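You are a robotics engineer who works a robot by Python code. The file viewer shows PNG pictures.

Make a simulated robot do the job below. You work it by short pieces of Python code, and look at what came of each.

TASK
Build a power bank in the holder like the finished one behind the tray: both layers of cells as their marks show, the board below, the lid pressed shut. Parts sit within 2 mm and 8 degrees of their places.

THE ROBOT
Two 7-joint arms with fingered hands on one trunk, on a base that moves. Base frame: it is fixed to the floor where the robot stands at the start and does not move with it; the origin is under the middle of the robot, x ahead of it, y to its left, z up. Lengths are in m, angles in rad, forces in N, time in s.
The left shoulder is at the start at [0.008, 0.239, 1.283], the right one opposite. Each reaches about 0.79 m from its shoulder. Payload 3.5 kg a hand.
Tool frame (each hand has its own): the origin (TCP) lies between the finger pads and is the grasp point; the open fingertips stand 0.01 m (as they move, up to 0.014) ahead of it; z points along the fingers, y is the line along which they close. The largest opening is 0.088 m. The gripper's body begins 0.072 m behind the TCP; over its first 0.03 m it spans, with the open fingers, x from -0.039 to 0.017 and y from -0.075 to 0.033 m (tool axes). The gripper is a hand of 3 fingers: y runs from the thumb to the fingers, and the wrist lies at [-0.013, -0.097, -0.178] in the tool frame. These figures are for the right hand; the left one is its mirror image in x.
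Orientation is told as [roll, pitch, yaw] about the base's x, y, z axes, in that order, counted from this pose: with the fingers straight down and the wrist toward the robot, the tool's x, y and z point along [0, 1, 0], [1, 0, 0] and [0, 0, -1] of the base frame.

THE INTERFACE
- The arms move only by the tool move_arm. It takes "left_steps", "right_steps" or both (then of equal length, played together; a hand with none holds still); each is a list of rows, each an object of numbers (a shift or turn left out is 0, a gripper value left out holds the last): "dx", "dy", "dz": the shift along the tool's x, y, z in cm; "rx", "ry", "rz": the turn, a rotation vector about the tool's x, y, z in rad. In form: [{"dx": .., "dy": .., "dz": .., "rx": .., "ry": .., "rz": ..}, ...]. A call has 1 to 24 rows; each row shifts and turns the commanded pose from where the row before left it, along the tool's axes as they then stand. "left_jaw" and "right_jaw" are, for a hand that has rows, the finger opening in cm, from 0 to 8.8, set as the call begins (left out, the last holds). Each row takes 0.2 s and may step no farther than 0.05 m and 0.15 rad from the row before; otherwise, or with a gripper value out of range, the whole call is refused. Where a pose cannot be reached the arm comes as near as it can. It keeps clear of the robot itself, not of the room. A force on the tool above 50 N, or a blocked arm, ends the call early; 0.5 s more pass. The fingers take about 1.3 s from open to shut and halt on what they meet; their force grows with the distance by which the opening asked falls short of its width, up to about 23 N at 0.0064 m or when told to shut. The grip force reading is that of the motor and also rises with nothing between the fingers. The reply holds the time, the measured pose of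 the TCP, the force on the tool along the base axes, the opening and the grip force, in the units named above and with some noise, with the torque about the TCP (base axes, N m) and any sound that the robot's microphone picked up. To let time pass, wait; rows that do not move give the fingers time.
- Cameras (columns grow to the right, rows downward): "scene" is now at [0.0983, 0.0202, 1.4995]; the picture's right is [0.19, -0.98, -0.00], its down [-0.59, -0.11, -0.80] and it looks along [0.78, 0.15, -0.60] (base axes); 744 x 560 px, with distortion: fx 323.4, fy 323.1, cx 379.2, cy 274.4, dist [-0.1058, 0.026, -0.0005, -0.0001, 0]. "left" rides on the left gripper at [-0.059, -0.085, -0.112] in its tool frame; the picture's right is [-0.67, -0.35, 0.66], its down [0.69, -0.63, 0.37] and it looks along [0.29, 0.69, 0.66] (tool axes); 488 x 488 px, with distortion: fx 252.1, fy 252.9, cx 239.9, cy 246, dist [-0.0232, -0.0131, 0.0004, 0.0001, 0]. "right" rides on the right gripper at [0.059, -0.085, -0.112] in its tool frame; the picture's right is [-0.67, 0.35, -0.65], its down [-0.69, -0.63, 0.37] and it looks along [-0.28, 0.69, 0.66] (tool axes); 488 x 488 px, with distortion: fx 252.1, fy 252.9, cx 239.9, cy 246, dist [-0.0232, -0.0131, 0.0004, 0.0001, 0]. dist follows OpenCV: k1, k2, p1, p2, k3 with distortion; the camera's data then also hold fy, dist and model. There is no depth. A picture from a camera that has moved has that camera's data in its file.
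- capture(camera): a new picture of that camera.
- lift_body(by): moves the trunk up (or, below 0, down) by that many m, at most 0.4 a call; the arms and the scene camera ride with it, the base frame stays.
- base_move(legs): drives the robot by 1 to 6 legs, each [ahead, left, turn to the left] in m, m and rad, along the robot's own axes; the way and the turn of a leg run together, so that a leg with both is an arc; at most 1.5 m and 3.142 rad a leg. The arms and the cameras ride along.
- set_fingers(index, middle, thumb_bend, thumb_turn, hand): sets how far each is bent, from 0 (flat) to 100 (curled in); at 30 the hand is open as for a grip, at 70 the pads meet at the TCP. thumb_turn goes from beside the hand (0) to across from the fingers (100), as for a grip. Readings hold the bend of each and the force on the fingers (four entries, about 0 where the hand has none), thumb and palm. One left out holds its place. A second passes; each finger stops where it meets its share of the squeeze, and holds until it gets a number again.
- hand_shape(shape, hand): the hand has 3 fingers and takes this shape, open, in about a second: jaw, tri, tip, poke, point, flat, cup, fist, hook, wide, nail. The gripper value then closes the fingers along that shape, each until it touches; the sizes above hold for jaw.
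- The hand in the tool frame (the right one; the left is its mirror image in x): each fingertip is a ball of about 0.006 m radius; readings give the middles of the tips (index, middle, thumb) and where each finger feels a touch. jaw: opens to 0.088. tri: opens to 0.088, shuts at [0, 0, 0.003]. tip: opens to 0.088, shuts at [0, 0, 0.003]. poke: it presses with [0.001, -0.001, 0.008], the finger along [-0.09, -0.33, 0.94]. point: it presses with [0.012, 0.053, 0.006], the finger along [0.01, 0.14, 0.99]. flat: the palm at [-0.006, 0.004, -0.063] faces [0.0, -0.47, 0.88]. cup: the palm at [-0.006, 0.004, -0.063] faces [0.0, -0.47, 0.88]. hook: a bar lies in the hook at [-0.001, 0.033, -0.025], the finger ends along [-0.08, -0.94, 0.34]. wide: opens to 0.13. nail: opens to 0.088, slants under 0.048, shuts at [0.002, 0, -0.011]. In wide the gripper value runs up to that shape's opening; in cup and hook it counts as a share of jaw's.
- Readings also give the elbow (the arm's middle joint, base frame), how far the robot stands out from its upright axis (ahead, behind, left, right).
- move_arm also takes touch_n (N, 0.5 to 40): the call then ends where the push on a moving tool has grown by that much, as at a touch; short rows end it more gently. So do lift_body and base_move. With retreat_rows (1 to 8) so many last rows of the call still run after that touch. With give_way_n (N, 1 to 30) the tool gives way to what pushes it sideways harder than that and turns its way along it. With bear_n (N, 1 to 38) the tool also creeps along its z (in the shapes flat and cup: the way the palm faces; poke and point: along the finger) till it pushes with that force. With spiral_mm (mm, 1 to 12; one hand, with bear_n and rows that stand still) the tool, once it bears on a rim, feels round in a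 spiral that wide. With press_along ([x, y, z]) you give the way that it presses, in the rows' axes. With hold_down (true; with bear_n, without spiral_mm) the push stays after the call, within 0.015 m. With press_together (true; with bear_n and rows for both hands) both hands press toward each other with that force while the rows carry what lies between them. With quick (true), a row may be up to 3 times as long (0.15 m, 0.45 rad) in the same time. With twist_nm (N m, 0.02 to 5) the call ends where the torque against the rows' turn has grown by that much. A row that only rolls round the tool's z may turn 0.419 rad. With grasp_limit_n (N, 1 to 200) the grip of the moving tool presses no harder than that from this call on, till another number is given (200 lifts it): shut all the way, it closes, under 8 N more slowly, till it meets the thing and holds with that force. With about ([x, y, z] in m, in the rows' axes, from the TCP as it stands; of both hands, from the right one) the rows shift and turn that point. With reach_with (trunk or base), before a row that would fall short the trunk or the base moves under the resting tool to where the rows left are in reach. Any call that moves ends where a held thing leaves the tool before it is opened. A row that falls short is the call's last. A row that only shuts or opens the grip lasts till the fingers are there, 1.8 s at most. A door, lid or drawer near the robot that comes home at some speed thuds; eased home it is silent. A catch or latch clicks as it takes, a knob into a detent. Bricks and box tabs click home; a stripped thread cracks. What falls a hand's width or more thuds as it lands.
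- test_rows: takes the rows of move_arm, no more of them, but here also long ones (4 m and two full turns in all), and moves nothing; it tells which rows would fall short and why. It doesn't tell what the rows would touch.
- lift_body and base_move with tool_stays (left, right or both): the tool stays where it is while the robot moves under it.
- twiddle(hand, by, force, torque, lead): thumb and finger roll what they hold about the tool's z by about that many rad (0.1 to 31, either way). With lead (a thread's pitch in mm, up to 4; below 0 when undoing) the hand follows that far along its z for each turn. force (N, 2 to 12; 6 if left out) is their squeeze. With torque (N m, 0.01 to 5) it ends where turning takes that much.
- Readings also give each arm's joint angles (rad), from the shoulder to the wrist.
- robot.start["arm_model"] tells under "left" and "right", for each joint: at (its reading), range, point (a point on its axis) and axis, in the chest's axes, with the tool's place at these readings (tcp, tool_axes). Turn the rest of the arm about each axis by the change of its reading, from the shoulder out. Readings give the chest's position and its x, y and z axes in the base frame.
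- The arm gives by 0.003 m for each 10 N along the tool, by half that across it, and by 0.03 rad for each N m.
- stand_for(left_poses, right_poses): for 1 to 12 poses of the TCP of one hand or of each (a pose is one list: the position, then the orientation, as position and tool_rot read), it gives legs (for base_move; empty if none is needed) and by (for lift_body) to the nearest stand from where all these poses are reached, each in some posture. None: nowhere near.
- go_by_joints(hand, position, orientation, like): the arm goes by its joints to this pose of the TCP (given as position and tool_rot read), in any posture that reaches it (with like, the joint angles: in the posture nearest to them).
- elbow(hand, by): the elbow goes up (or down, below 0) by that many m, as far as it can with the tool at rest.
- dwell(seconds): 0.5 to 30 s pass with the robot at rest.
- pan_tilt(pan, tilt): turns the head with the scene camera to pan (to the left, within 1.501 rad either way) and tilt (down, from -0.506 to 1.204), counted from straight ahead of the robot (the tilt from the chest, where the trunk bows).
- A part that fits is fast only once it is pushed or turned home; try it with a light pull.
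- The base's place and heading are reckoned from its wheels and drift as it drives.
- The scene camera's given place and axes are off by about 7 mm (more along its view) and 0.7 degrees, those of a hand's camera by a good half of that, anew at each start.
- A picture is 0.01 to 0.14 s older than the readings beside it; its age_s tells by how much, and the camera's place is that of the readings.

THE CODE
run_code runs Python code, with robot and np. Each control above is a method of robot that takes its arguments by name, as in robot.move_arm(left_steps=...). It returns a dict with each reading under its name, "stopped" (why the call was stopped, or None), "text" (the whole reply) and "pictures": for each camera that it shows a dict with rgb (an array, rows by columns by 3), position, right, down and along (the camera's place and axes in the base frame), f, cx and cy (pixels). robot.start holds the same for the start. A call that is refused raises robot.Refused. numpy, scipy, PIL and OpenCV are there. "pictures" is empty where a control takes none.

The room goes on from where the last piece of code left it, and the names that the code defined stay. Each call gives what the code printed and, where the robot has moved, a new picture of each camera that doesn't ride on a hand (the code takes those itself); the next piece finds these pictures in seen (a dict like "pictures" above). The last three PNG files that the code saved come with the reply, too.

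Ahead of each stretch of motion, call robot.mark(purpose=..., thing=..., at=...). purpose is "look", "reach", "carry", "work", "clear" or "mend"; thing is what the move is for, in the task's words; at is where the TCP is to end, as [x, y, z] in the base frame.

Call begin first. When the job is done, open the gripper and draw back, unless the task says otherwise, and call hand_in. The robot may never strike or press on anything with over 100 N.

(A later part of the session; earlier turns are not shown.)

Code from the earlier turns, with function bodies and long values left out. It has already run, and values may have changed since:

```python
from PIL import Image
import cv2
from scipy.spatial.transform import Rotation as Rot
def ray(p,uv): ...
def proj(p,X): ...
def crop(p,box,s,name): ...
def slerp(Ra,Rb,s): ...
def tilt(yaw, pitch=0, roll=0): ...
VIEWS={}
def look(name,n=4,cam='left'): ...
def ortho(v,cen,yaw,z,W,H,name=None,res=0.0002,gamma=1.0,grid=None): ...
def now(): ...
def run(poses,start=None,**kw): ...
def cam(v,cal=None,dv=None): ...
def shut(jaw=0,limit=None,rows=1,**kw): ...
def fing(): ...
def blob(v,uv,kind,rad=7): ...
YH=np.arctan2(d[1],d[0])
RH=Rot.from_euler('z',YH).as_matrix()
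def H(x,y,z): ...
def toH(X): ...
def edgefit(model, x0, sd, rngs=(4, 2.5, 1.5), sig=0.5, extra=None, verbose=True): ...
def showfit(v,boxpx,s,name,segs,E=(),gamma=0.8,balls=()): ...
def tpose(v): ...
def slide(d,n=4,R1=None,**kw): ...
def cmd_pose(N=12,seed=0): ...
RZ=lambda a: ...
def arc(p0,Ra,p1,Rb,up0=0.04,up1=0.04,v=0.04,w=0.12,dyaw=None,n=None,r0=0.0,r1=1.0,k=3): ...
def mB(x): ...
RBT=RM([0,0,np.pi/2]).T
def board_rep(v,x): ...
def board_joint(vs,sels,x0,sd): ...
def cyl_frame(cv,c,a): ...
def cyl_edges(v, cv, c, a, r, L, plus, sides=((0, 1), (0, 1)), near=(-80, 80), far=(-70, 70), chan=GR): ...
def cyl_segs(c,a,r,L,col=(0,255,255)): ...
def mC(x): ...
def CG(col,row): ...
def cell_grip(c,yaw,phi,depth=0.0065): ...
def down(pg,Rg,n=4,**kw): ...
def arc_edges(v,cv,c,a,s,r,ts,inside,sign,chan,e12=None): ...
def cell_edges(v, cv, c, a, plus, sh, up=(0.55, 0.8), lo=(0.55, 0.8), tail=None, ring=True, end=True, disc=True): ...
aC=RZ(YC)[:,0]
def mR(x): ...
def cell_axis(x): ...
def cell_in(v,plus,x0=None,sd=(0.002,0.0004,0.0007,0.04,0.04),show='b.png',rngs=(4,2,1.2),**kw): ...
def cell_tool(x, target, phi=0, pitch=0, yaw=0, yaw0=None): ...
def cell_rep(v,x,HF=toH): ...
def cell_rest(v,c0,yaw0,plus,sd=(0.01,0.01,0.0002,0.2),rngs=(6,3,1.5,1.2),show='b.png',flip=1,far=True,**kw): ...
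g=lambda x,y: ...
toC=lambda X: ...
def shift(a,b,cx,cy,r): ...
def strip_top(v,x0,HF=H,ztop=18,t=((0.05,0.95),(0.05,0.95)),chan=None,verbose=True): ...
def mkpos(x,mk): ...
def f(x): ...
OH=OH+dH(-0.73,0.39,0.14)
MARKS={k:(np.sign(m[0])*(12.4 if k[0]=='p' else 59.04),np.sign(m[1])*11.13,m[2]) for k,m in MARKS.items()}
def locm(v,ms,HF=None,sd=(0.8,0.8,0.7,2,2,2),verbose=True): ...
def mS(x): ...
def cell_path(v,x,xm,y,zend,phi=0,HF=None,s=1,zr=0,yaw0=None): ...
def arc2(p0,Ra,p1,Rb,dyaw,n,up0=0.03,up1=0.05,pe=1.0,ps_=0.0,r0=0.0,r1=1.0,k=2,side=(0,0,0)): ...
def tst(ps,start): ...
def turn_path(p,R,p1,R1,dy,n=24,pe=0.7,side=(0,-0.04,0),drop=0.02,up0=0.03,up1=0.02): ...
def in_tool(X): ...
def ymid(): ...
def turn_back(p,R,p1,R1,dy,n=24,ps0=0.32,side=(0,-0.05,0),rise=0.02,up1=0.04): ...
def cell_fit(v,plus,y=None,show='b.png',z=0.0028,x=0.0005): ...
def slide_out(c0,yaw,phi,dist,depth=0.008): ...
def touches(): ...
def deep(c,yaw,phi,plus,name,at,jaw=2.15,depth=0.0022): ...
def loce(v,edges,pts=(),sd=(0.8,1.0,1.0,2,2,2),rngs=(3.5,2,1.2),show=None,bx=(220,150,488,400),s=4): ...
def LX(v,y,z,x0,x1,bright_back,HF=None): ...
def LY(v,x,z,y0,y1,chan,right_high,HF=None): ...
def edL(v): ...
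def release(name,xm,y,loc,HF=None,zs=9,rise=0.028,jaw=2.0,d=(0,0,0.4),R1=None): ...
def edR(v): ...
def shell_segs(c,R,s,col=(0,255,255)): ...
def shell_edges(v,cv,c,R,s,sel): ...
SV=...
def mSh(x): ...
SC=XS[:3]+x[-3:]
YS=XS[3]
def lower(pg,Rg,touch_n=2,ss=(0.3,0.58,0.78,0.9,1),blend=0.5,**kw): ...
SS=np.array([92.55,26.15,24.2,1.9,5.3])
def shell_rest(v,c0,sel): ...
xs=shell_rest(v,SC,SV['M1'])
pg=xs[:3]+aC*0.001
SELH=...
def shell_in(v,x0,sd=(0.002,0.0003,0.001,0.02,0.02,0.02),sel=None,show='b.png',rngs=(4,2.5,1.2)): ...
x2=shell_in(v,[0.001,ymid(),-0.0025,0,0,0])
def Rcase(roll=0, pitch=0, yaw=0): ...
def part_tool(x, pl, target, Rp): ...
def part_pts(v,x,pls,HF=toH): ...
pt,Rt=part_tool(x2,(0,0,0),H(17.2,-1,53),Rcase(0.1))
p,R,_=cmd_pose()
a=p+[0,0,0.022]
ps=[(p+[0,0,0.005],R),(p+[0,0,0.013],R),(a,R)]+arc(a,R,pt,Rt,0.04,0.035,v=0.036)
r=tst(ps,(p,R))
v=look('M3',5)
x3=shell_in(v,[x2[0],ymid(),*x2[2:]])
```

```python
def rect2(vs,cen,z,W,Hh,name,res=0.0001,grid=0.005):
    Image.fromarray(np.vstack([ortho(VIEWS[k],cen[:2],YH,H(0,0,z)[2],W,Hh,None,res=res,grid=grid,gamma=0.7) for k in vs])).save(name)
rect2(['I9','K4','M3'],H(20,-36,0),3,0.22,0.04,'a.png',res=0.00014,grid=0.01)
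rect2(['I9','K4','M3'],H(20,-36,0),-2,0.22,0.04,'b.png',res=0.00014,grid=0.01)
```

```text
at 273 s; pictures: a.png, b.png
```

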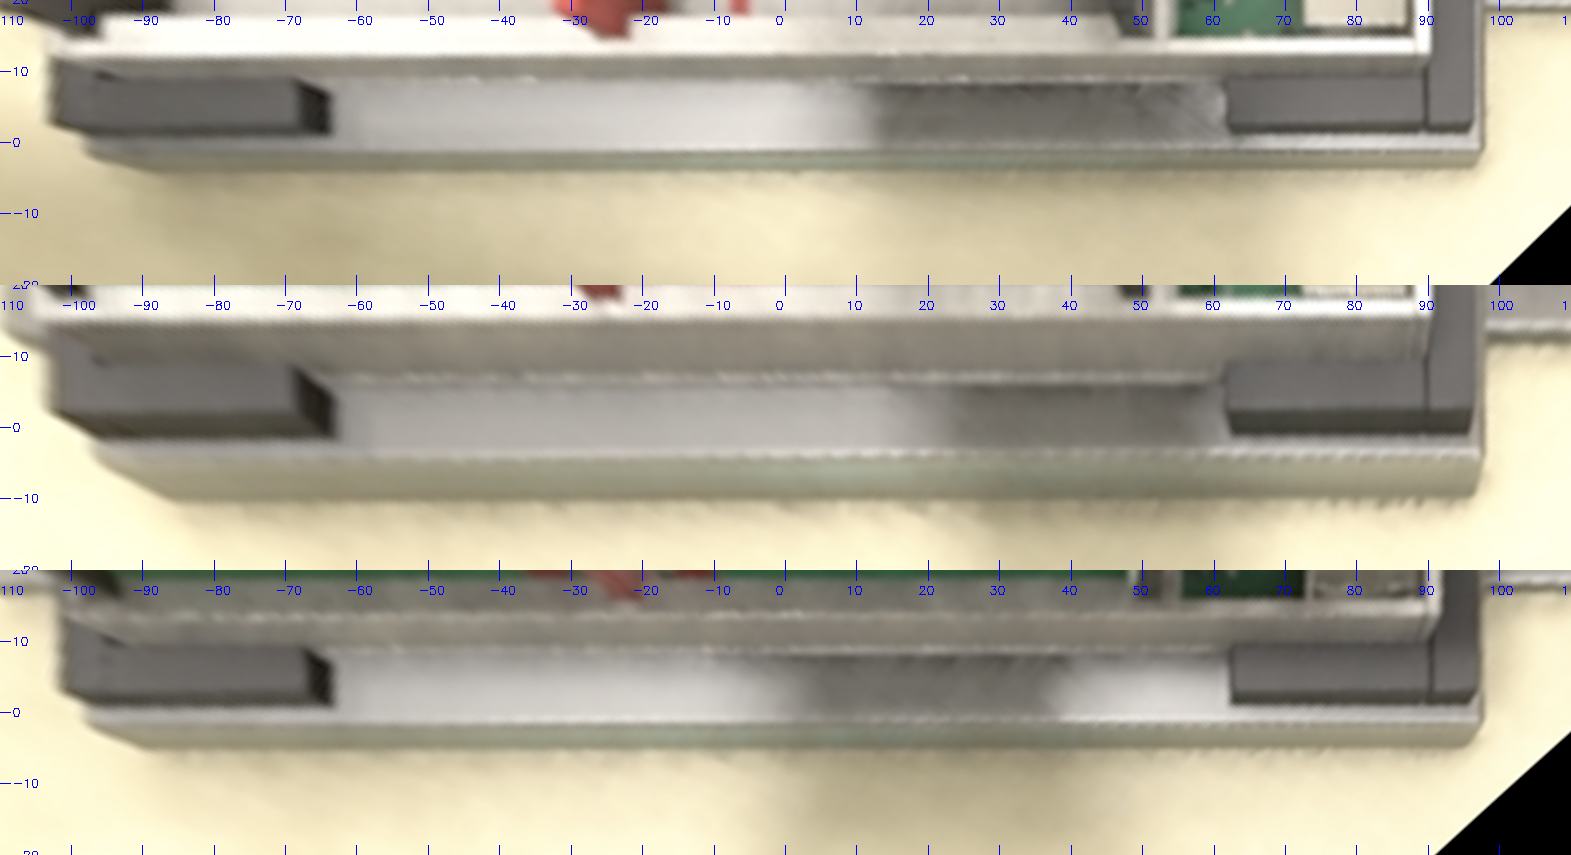

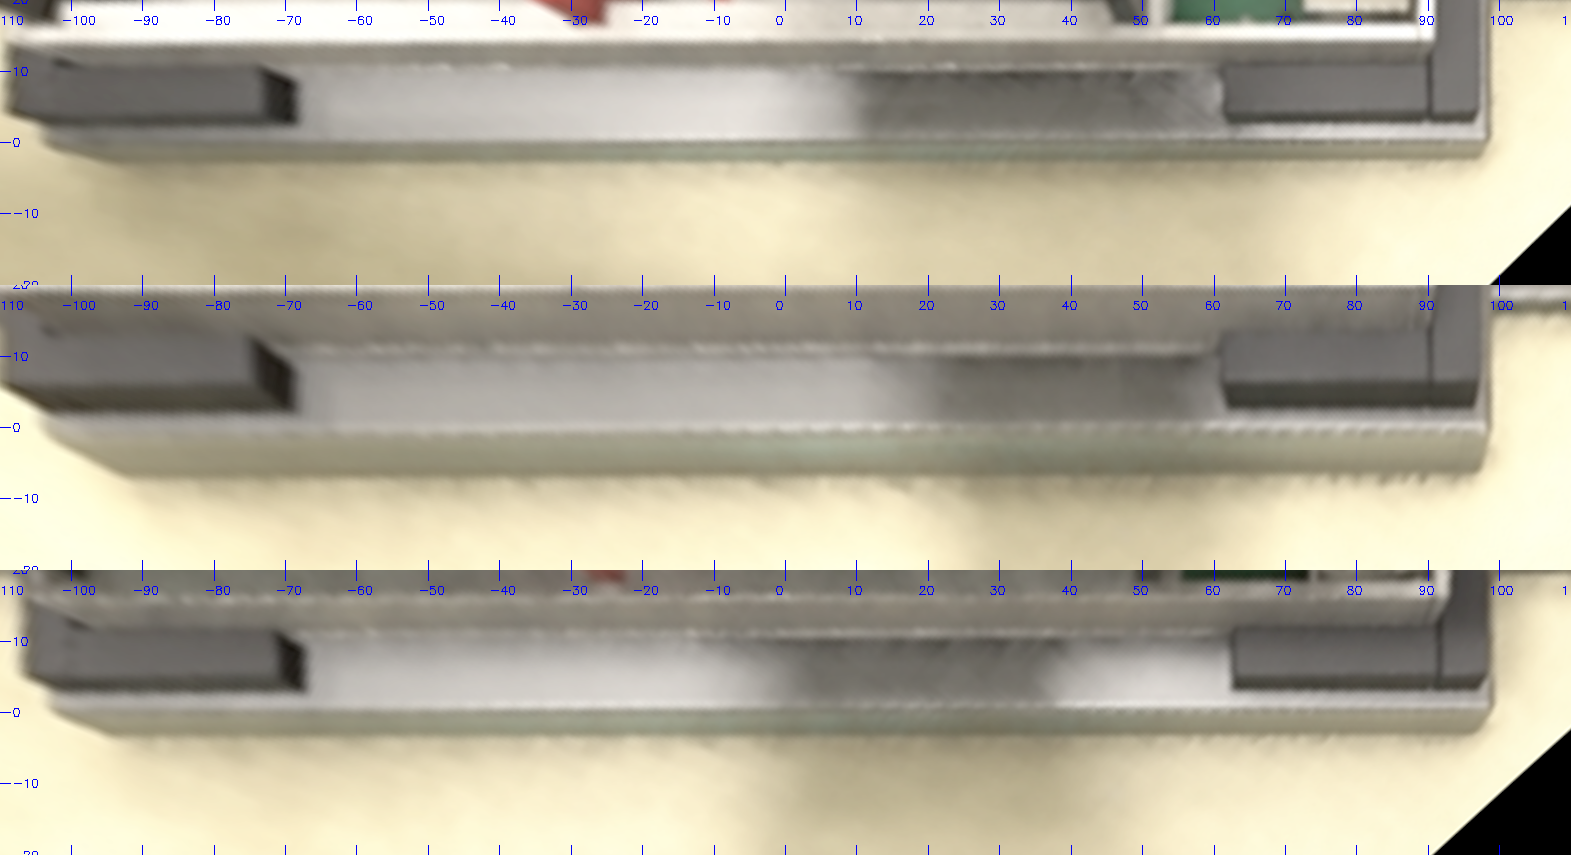

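```python
HE=[('x',-33.1,-2,-78,-50,False),('x',-33.1,-2,84,114,False),('y',82.0,3,-32.5,-27.5,False),('y',-48.3,-2,-32.5,-27.5,True),('y',-83,3,-32.5,-27,False),('y',118.8,-2,-34,-15,True),('x',-35.7,-10,-70,110,False)]
def hedge(v,e,off=0):
    k,c,z,a,b,hi=e
    return LX(v,c+off,z,a,b,hi) if k=='x' else LY(v,c+off,z,a,b,None,hi)[:5]
def calib(v,es):
    dv=v['dv'].copy(); out=[]
    for e in es:
        pol=hedge(v,e)[4]; v['dv']=dv; cv=cam(v)
        def m(x):
            k,c,z,a,b,_=e; A,B=(H(a,c+x[0],z),H(b,c+x[0],z)) if k=='x' else (H(c+x[0],a,z),H(c+x[0],b,z)); return [(v,cv,A,B,0,1,pol)]
        x,E=edgefit(m,[0],[2],rngs=(2.5,1.5),verbose=False); out.append((e[0],round(e[1]+x[0],2),*e[2:])); print(out[-1],len(E[0]))
    v['dv']=dv; return out
HE=calib(VIEWS['I9'],HE[:6])
def loch(v,show=None,es=None): loce(v,[hedge(v,e) for e in (es or HE)],sd=(1.5,1.5,1.5,3,3,3),show=show,bx=(190,170,488,440))
v=VIEWS['M3']; loch(v,'a.png')
# marks in the shell's frame, from the picture in which it lay on the tray
def shell_marks_cal():
    v=VIEWS['M2']; p,R=tpose(v); Rs=R@Rot.from_rotvec(x2[3:6]).as_matrix()@RBT; c=p+R@x2[:3]; cv=cam(v); out={}
    for k in('mi_fl','mi_bl','mi_fr','mi_br','pl_fr'):
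        X=c+Rs@np.array([MARKS[k][0]-17.2,MARKS[k][1],-9.5])*1e-3; u=blob(v,proj(cv,X)[0],MARKS[k][2],0.0065*252/np.linalg.norm(X-cv['position'])+1.5)
        o,d=ray(cv,u); o=Rs.T@(o-c); d=Rs.T@d; out[k]=(o+d*(-0.0095-o[2])/d[2])*1000; print(k,out[k].round(2))
    return out
SM=shell_marks_cal()
```

```text
('x', np.float64(-33.9), -2, -78, -50, False) 19
('x', np.float64(-33.43), -2, 84, 114, False) 41
('y', np.float64(81.44), 3, -32.5, -27.5, False) 6
('y', np.float64(-48.25), -2, -32.5, -27.5, True) 5
('y', np.float64(-83.33), 3, -32.5, -27, False) 5
('y', np.float64(118.91), -2, -34, -15, True) 25
dv [-0.38 -0.79  0.93] [-0.2 -0.2  0.5] [20, 38, 5, 4, 5, 23]
mi_fl [-75.91 -11.59  -9.5 ]
mi_bl [-75.71  10.54  -9.5 ]
mi_fr [ 41.1  -11.46  -9.5 ]
mi_br [41.16 10.72 -9.5 ]
pl_fr [ -4.8  -11.14  -9.5 ]
at 273 s; pictures: a.png
```

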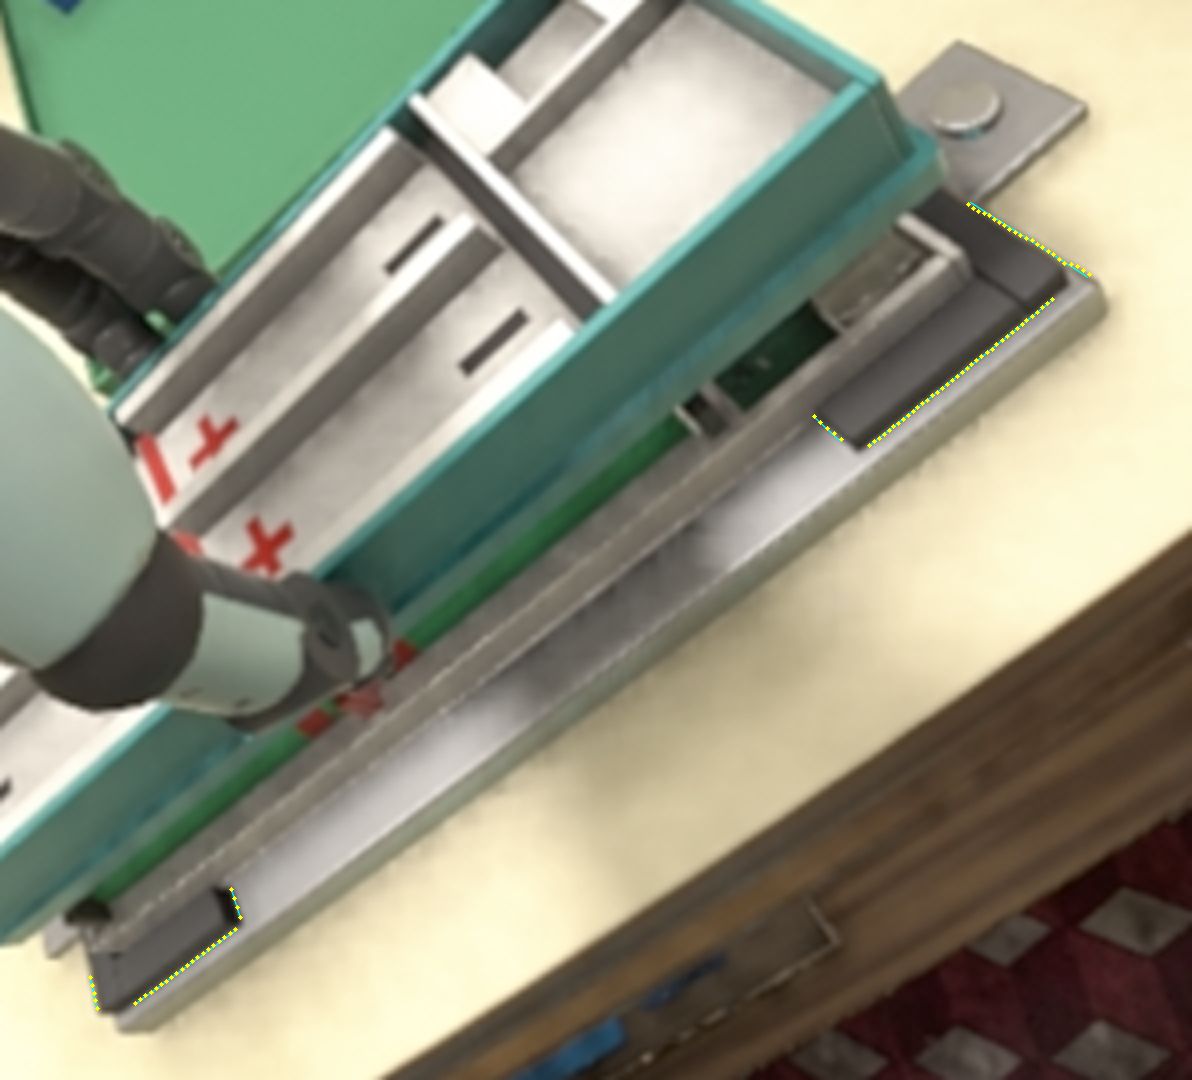

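```python
def shell_in(v,x0,sd=(0.002,0.0003,0.001,0.02,0.03,0.03),sel=None,show='b.png',rngs=(3,2,1.2),mk=('mi_fl','mi_bl','mi_fr','mi_br','pl_fr')):
    p,R=tpose(v); cv=cam(v); pose=lambda x:(p+R@x[:3],R@Rot.from_rotvec(x[3:6]).as_matrix()@RBT)
    m=lambda x:shell_edges(v,cv,*pose(x),SS,sel or SELH)
    x,E=edgefit(m,x0,sd,rngs=(5,3),verbose=False); c,Rs=pose(x); ob=[]
    for k in mk:
        X=c+Rs@SM[k]*1e-3; ob.append((SM[k]*1e-3,np.array(blob(v,proj(cv,X)[0],MARKS[k][2],0.0065*252/np.linalg.norm(X-cv['position'])+1.5))))
    def ex(y):
        c,Rs=pose(y); return np.concatenate([(proj(cv,c+Rs@P)[0]-u)/0.08 for P,u in ob])
    x1=np.array(x0,float); x1[3:]=x[3:]
    x,E=edgefit(m,x1,sd,rngs=rngs,extra=ex,verbose=False,sig=1.0); print('shell in tool',(x[:3]*1000).round(2),x[3:].round(4),[len(e) for e in E],(ex(x)*0.08).round(1))
    if show: showfit(v,np.array((130,110,450,420)),3,show,[(e[2],e[3]) for e in m(x)],E)
    return x
def corners(v,x,z=-24.2):
    P=part_pts(v,x,[(a*92.55,b*26.15,z) for a,b in((-1,-1),(1,-1),(1,1),(-1,1))])
    for nm,q,(a,b) in zip(('FL','FR','BR','BL'),P,((-1,-1),(1,-1),(1,1),(-1,1))): print(nm,'offset',(q-[17.2+a*92.55,b*26.15,0]).round(2))
x3=shell_in(v,[x3[0],-0.0008,*x3[2:]]); corners(v,x3)
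```

```text
shell in tool [ 0.93 -0.83 -4.08] [-0.0005 -0.0278  0.0047] [77, 27, 52, 53, 32, 0, 6, 7] [-0.  -0.   0.   0.   0.  -0.  -0.  -0.  -0.1  0. ]
FL offset [ 0.41  3.11 25.7 ]
FR offset [ 0.32  0.19 30.46]
BR offset [ 1.03  0.   34.88]
BL offset [ 1.12  2.92 30.12]
at 273 s; pictures: b.png
```

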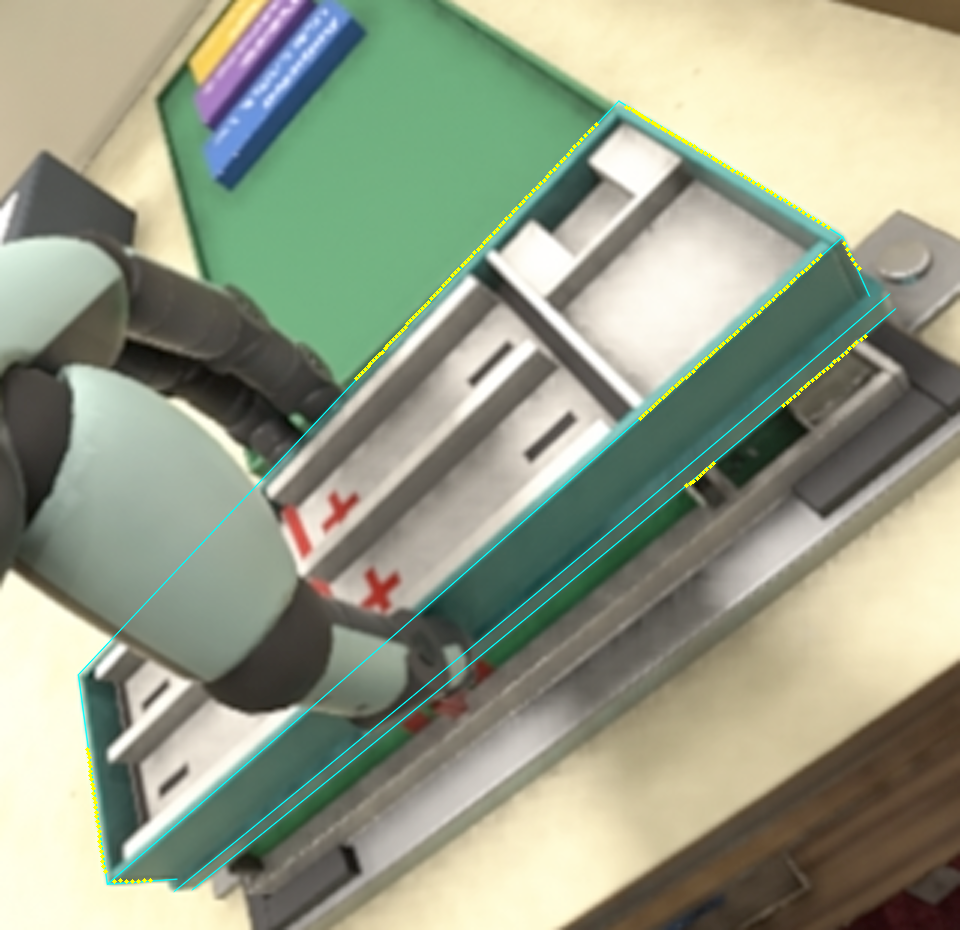

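```python
def shell_way(v,x,W,touch_n=3,**kw):
    # W rows: offset x, offset y of the front skirt line's middle, its height, roll, pitch, yaw
    ps=[part_tool(x,(0,-26.15,-24.2),H(17.2+w[0],-26.15+w[1],w[2]),Rcase(*w[3:])) for w in W]
    run(ps,tpose(v),touch_n=touch_n,**kw); fing()
def shell_look(name,x):
    v=look(name,5); loch(v); x=shell_in(v,[x[0],(x[1]+ymid())/2,*x[2:]],show=None); corners(v,x); crop(v,(150,130,470,440),3,'a.png'); return v,x
shell_way(v,x3,[(0,-0.5,25,0.08,0.012,-0.003),(-0.3,-1.3,21,0.08,0.005,0),(-0.3,-1.3,18,0.08,0.003,0),(-0.3,-1.3,15.5,0.08,0.003,0),(-0.3,-1.3,13.2,0.08,0.003,0)])
v,x4=shell_look('M4',x3)
```

```text
t 274.7 stop: None p [0.3914 0.6418 0.8439] rpy [ 0.0259 -0.086   1.4911] F [-0.5, -0.6, -1.2] M [0.0, -0.01, 0.04] w 0.0466 g 9.8 elb [0.1083, 0.5255, 0.9005]
   > left_touch: [[-0.0047, 0.0257, 0.0038], [0.0085, 0.0263, 0.0032], [0.0001, -0.0258, 0.0027]]
tips [[-0.0053, 0.0292, 0.0038], [0.0094, 0.0291, 0.0024], [0.0001, -0.0295, 0.0028]] ff [5.2, 4.2, 0.1, 0.0, 9.7, 0.0] q [0.497, 0.044, -0.593, 1.82, 0.464, -2.484, 2.129]
dv [-1.05 -0.56  0.69] [-0.1  0.2 -0.1] [20, 43, 6, 5, 5, 24]
shell in tool [ 1.02 -0.6  -3.67] [ 0.0023 -0.0164  0.0029] [77, 27, 51, 53, 67, 16, 3, 7] [-0.  -0.1 -0.   0.1  0.1 -0.2  0.2 -0.1 -0.3  0.1]
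FL offset [-3.17  0.69 11.86]
FR offset [-3.18  0.71 10.03]
BR offset [-3.14  0.52 14.39]
BL offset [-3.14  0.51 16.22]
at 275 s; pictures: scene, a.png
```

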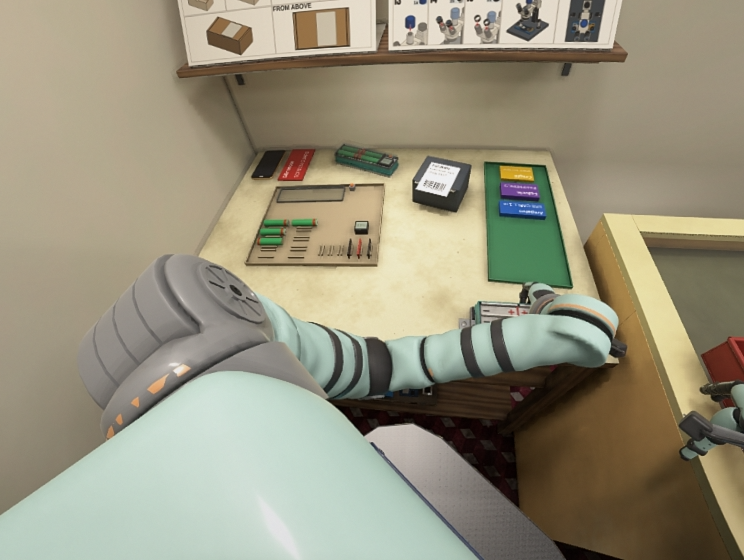

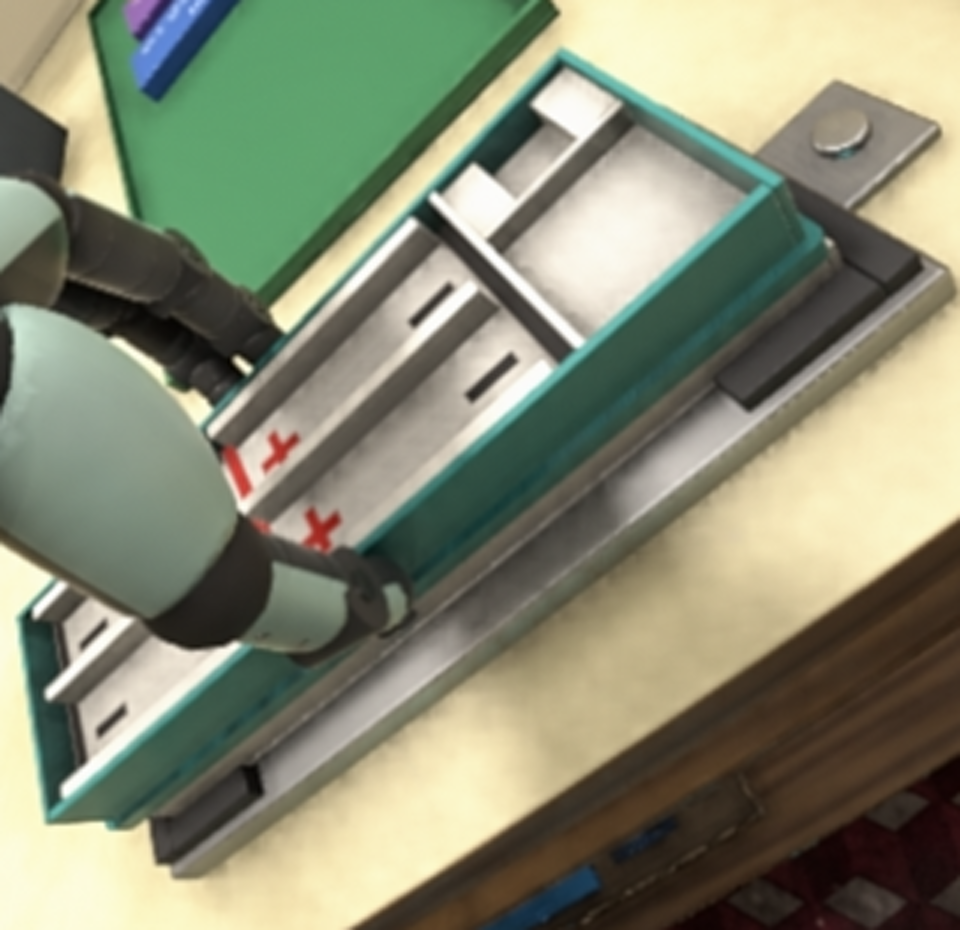

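```python
shell_way(v,x4,[(-1.6,0,11.3,0.08,-0.004,0),(-0.3,-0.5,11.3,0.078,0.002,0)])
v,x5=shell_look('M5',x4)
```

```text
t 275.6 stop: None p [0.3935 0.639  0.844 ] rpy [ 0.0172 -0.079   1.4907] F [0.1, 0.2, -0.5] M [-0.01, 0.02, 0.01] w 0.0466 g 9.8 elb [0.1104, 0.5228, 0.9028]
   > left_touch: [[-0.0052, 0.0256, 0.0042], [0.0094, 0.0259, 0.0029], [-0.0013, -0.0266, 0.0033]]
tips [[-0.0053, 0.0292, 0.0038], [0.0094, 0.0291, 0.0024], [-0.0014, -0.0291, 0.0027]] ff [5.6, 4.3, 0.0, 0.1, 9.5, 0.0] q [0.499, 0.033, -0.59, 1.819, 0.466, -2.482, 2.131]
dv [-0.59  0.34  1.67] [-0.1 -0.3  1.1] [20, 41, 4, 4, 5, 23]
shell in tool [ 0.55 -0.51 -3.61] [-0.0007  0.0137 -0.0104] [76, 27, 51, 52, 66, 10, 6, 7] [-0.  -0.   0.2 -0.   0.3 -0.2  0.   0.1 -0.2  0.1]
FL offset [-0.09 -2.5  14.8 ]
FR offset [-0.19  0.41  9.32]
BR offset [-0.89  0.24 13.5 ]
BL offset [-0.78 -2.67 18.98]
at 276 s; pictures: scene, a.png
```

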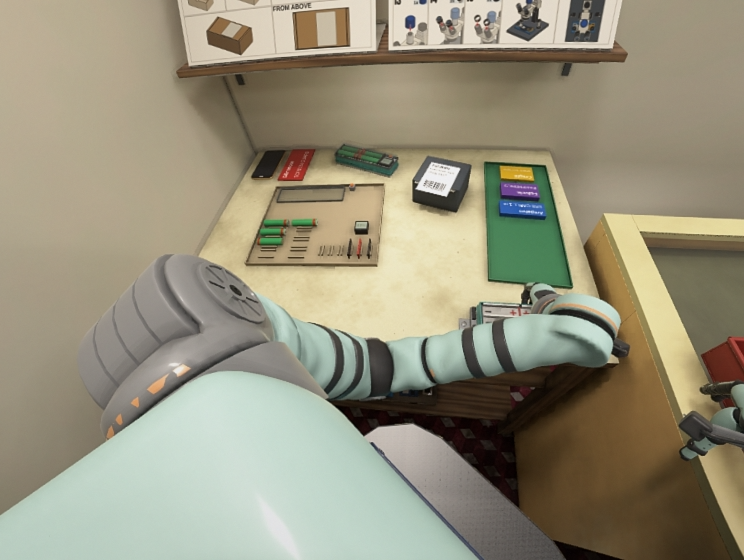

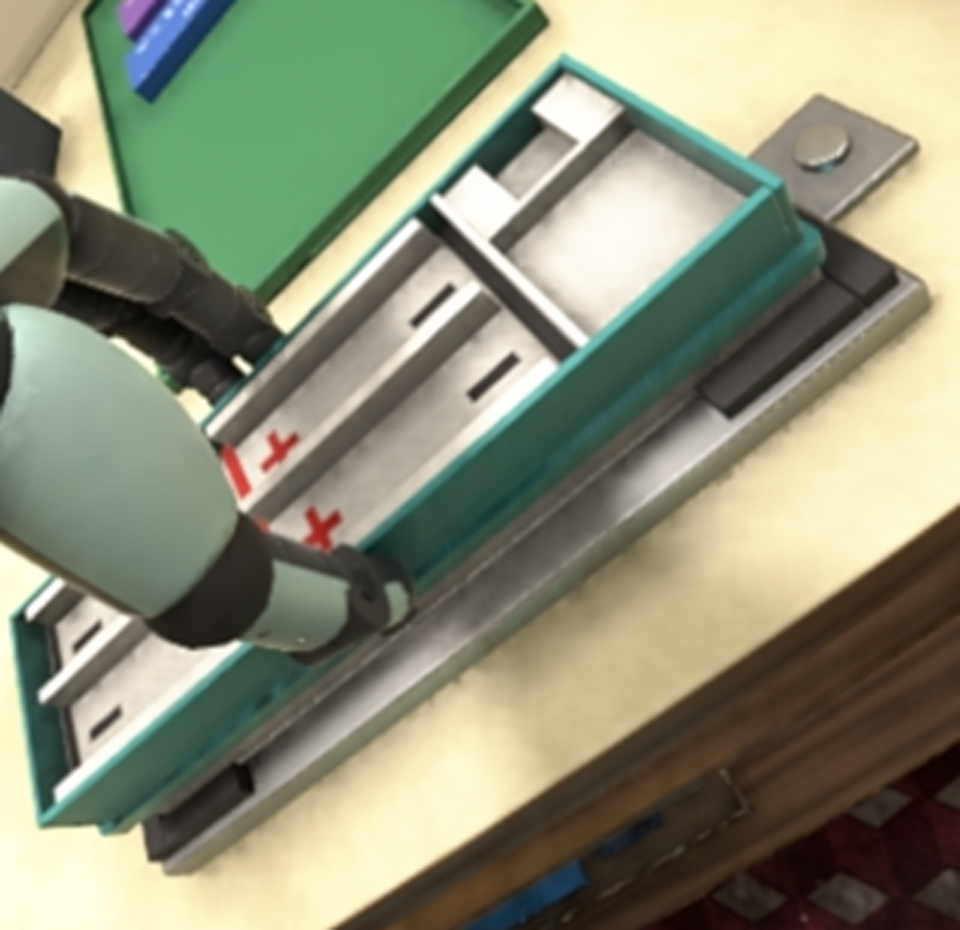

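```python
def front_view(v,y=-27,name=None,x0=-90,x1=125,z0=-8,z1=34,res=0.13):
    cv=cam(v); xs=np.arange(x0,x1,res); zs=np.arange(z1,z0,-res); Xg,Zg=np.meshgrid(xs,zs)
    P=OH+np.stack([Xg,np.full_like(Xg,y),Zg],-1).reshape(-1,3)@RH.T*1e-3
    uv=proj(cv,P).reshape(*Xg.shape,2).astype(np.float32); im=cv2.remap(v['rgb'],uv[...,0],uv[...,1],cv2.INTER_CUBIC)
    im=(255*(im/255.)**0.6).astype(np.uint8)
    for x in range(int(np.ceil(x0/10))*10,x1,10): px=int((x-x0)/res); cv2.line(im,(px,0),(px,8),(0,0,255),1); cv2.putText(im,str(x),(px-10,20),0,0.4,(0,0,255),1)
    for z in range(int(np.ceil(z0/5))*5,z1,5): py=int((z1-z)/res); im[py,::12]=(255,0,0); cv2.putText(im,str(z),(2,py+4),0,0.4,(0,0,255),1)
    if name: Image.fromarray(im).save(name)
    return im
Image.fromarray(np.vstack([front_view(VIEWS[k]) for k in('K6','M4','M5')])).save('a.png')
a=[cv2.resize(VIEWS[k]['rgb'][370:430,170:250],None,fx=10,fy=10,interpolation=cv2.INTER_CUBIC) for k in('M4','M5')]
b=[cv2.resize(VIEWS[k]['rgb'][190:250,380:460],None,fx=10,fy=10,interpolation=cv2.INTER_CUBIC) for k in('M4','M5')]
Image.fromarray((255*(np.vstack([np.hstack(a),np.hstack(b)])/255.)**0.6).astype(np.uint8)).save('b.png')
```

```text
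at 276 s; pictures: a.png, b.png
```

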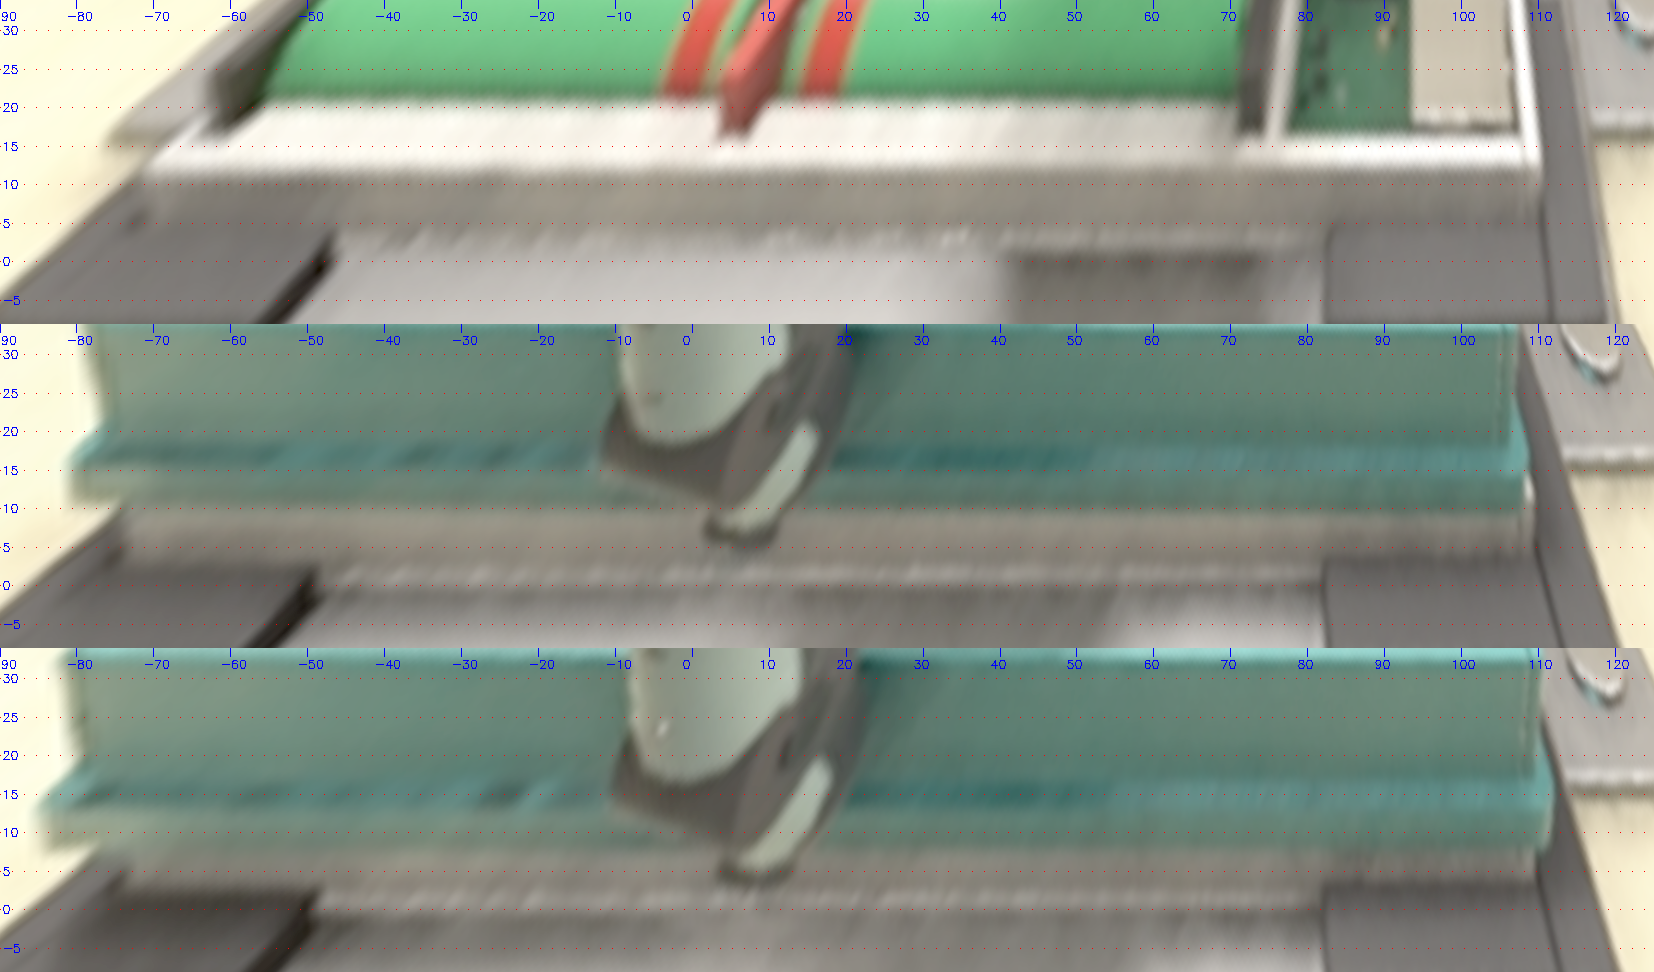

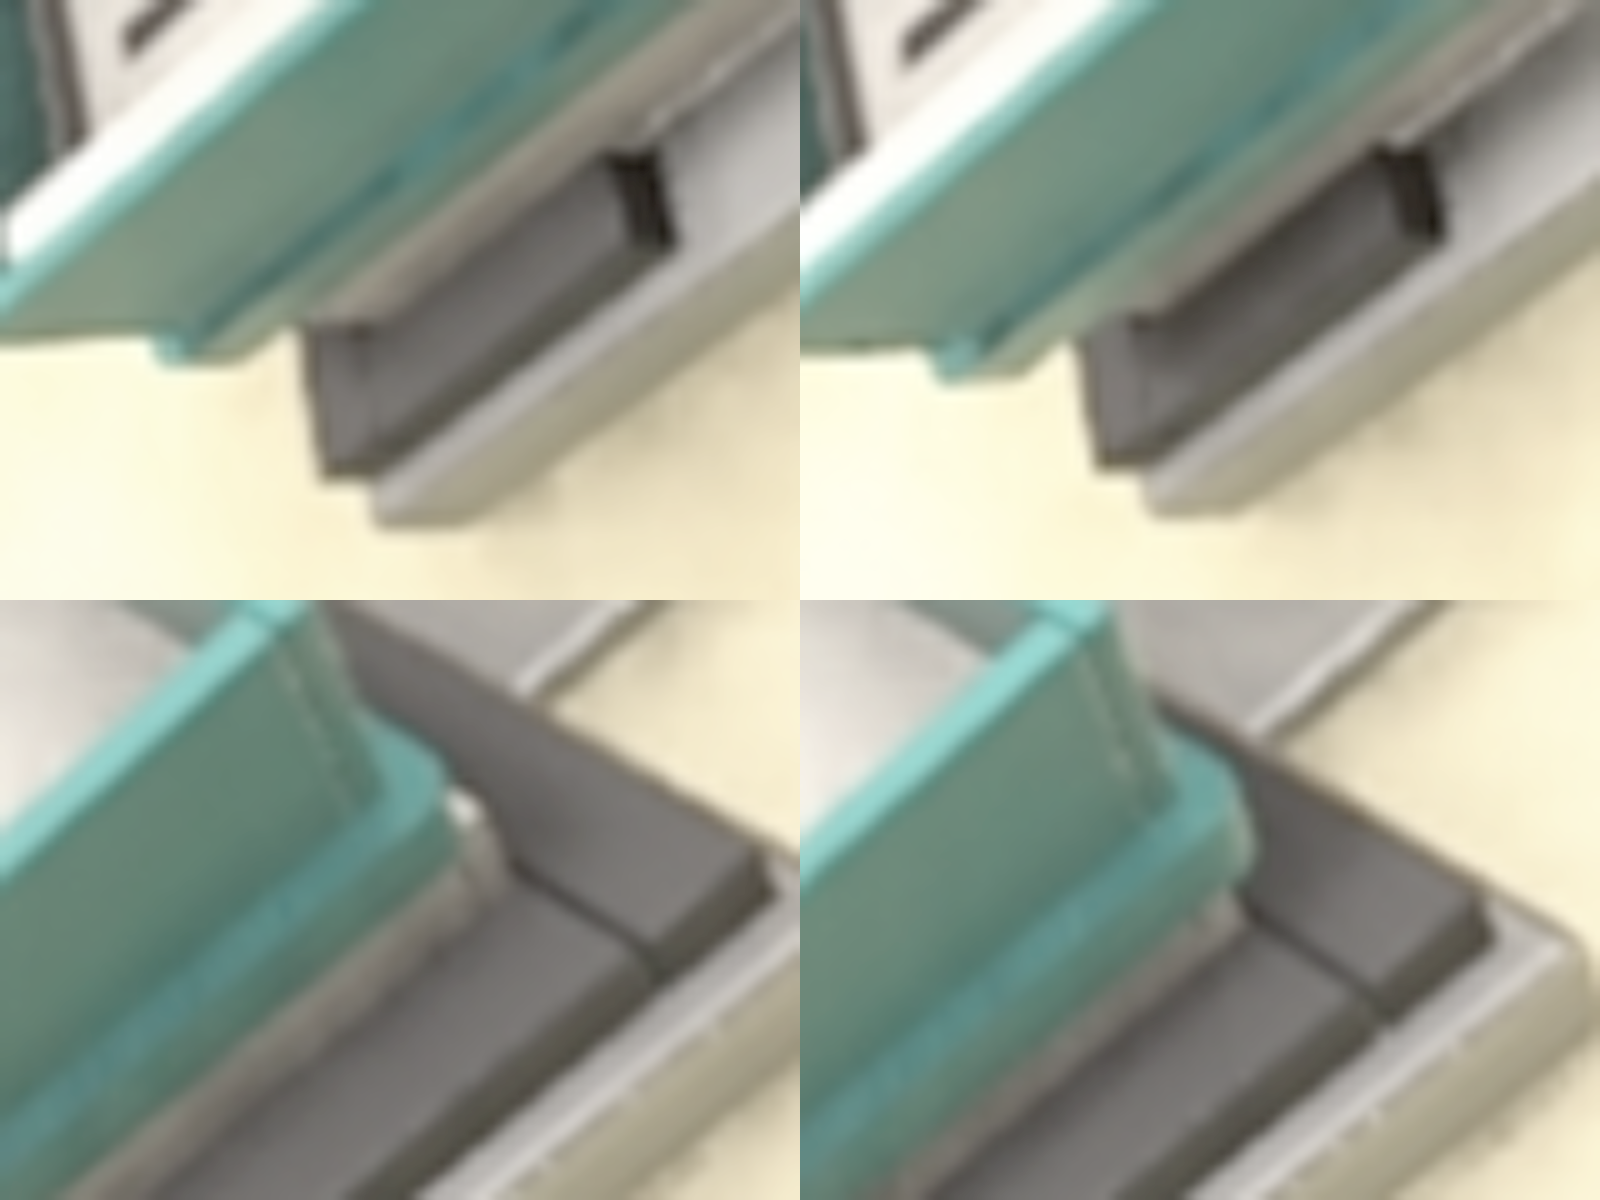

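```python
v,x6=shell_look('M6',x5)
front_view(v,name='b.png')
Image.fromarray(v['rgb']).resize((976,976)).save('c.png')
pc,Rc,e=cmd_pose(); p,R=now(); print((pc-p)*1000, Rot.from_matrix(Rc@R.T).as_rotvec(),e)
```

```text
dv [-0.59  0.34  1.67] [-0.1 -0.3  1.1] [20, 41, 4, 4, 5, 23]
shell in tool [ 0.55 -0.52 -3.63] [-0.0011  0.0137 -0.0105] [76, 27, 51, 52, 66, 10, 5, 7] [-0.1 -0.   0.1 -0.   0.3 -0.2  0.   0.1 -0.2  0. ]
FL offset [-0.08 -2.5  14.8 ]
FR offset [-0.19  0.42  9.32]
BR offset [-0.88  0.25 13.52]
BL offset [-0.78 -2.67 19.  ]
[ 1.8414 -1.7387  1.262 ] [ 0.0043 -0.0015  0.0011] 0.3949940426027054
at 276 s; pictures: scene, a.png, b.png, c.png
```

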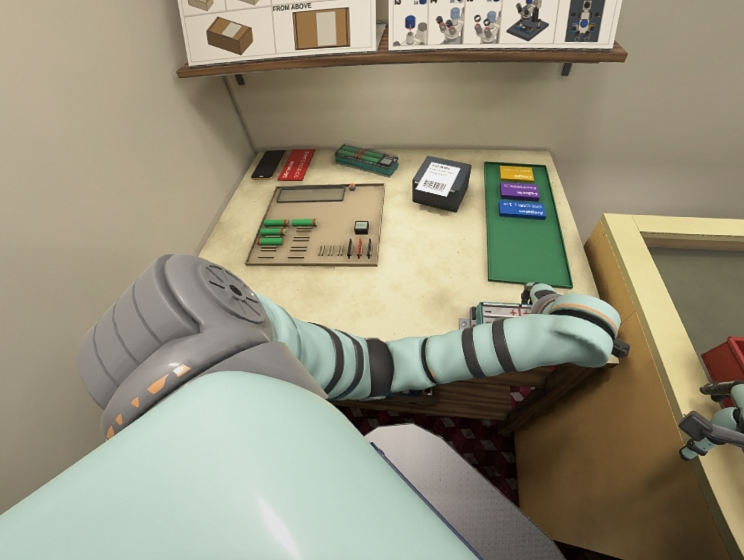

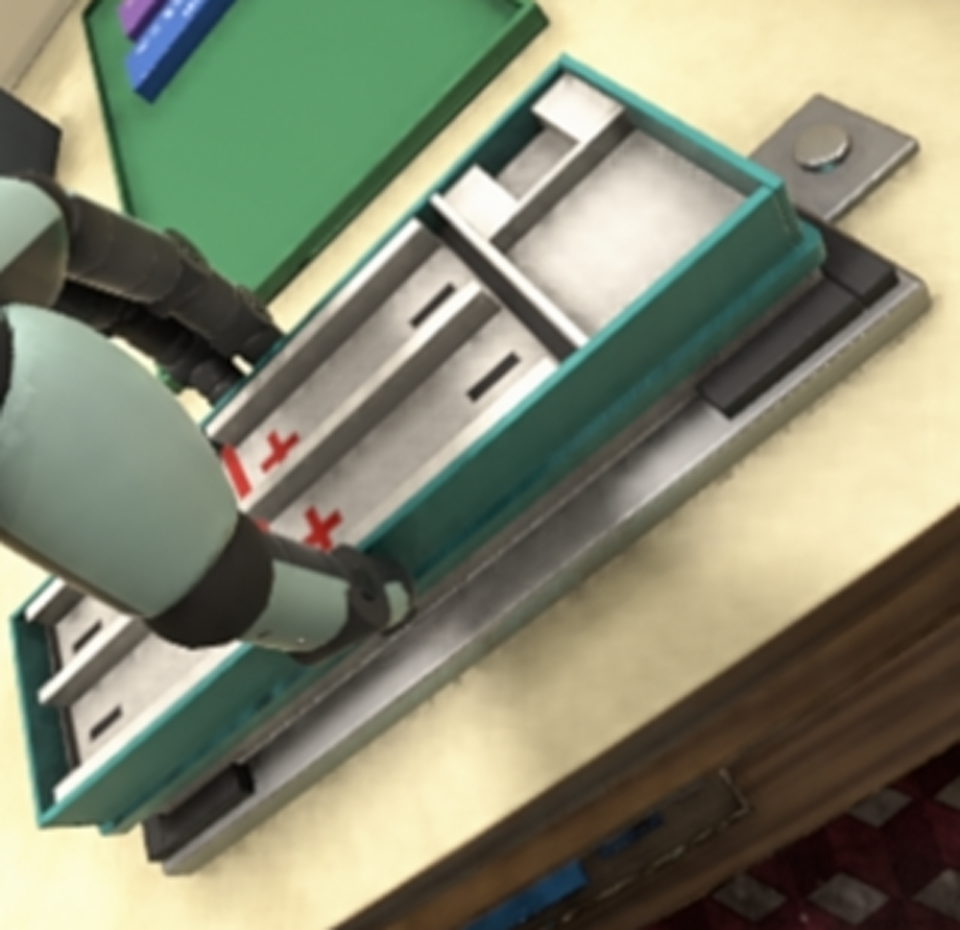

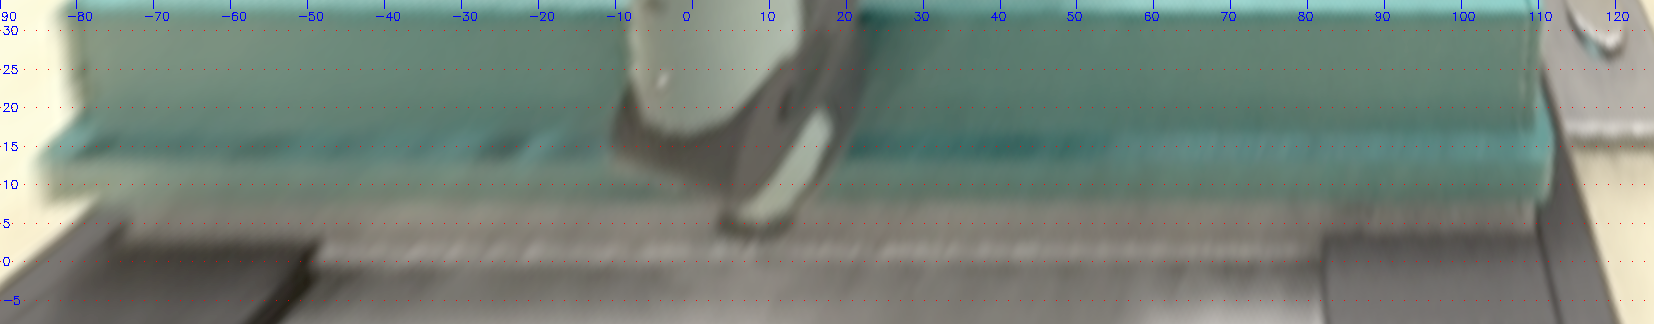

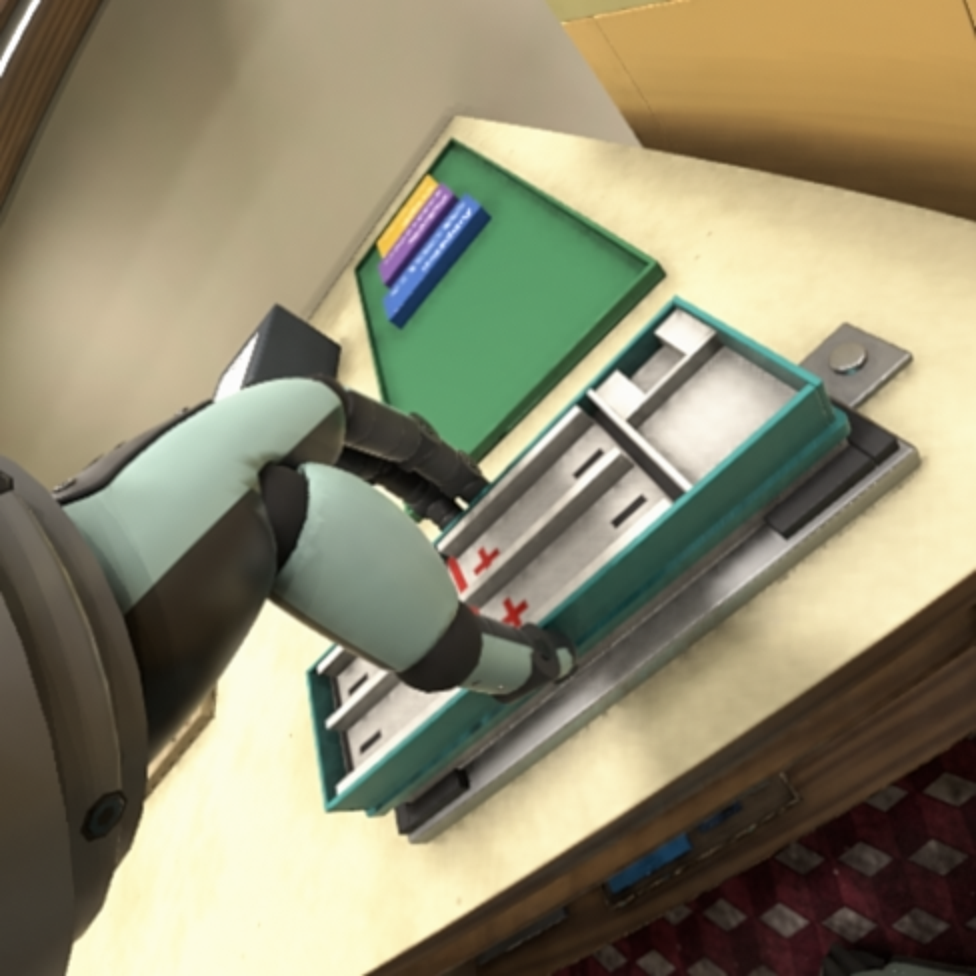

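```python
robot.mark(purpose='carry',thing='upper shell of the case',at=[float(a) for a in H(17.2,0,26.6)])
shell_way(v,x6,[(-0.2,-0.6,12.0,0.08,-0.027,0.006),(-0.3,-0.3,11.8,0.08,-0.02,0.0),(-0.3,-0.3,11.0,0.08,-0.008,0),(-0.3,-0.3,10.4,0.08,0,0)],touch_n=2.5)
v,x7=shell_look('M7',x6); front_view(v,name='b.png')
pc,Rc,e=cmd_pose(); p,R=now(); print((pc-p)*1000, Rot.from_matrix(Rc@R.T).as_rotvec(),e)
```

```text
t 276.6 stop: None p [0.393  0.6403 0.8445] rpy [-0.012  -0.0814  1.4848] F [-0.3, -0.7, -0.1] M [0.03, -0.01, 0.01] w 0.0466 g 10.2 elb [0.1035, 0.5256, 0.9028]
   > left_touch: [[-0.0051, 0.0266, 0.0038], [0.0093, 0.0266, 0.0036], [-0.0013, -0.0262, 0.0029]]
tips [[-0.0053, 0.0292, 0.0038], [0.0094, 0.0291, 0.0024], [-0.0014, -0.0291, 0.0027]] ff [5.8, 4.4, 0.0, 0.0, 9.4, 0.1] q [0.492, 0.063, -0.606, 1.841, 0.464, -2.44, 2.131]
dv [-0.29 -0.75 -0.47] [ 0.   0.5 -1. ] [21, 41, 5, 5, 5, 23]
shell in tool [ 0.37 -0.43 -3.56] [-0.0019  0.019  -0.0143] [76, 27, 51, 51, 66, 15, 6, 7] [-0.  -0.1  0.1  0.   0.1 -0.  -0.   0.2 -0.1 -0. ]
FL offset [ 0.09 -1.59 10.94]
FR offset [0.08 0.22 9.75]
BR offset [-0.4   0.03 14.1 ]
BL offset [-0.39 -1.77 15.29]
[ 1.9809 -2.3156 -0.9778] [-0.0011 -0.0027 -0.0071] 0.4524135643459033
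at 277 s; pictures: scene, a.png, b.png
```

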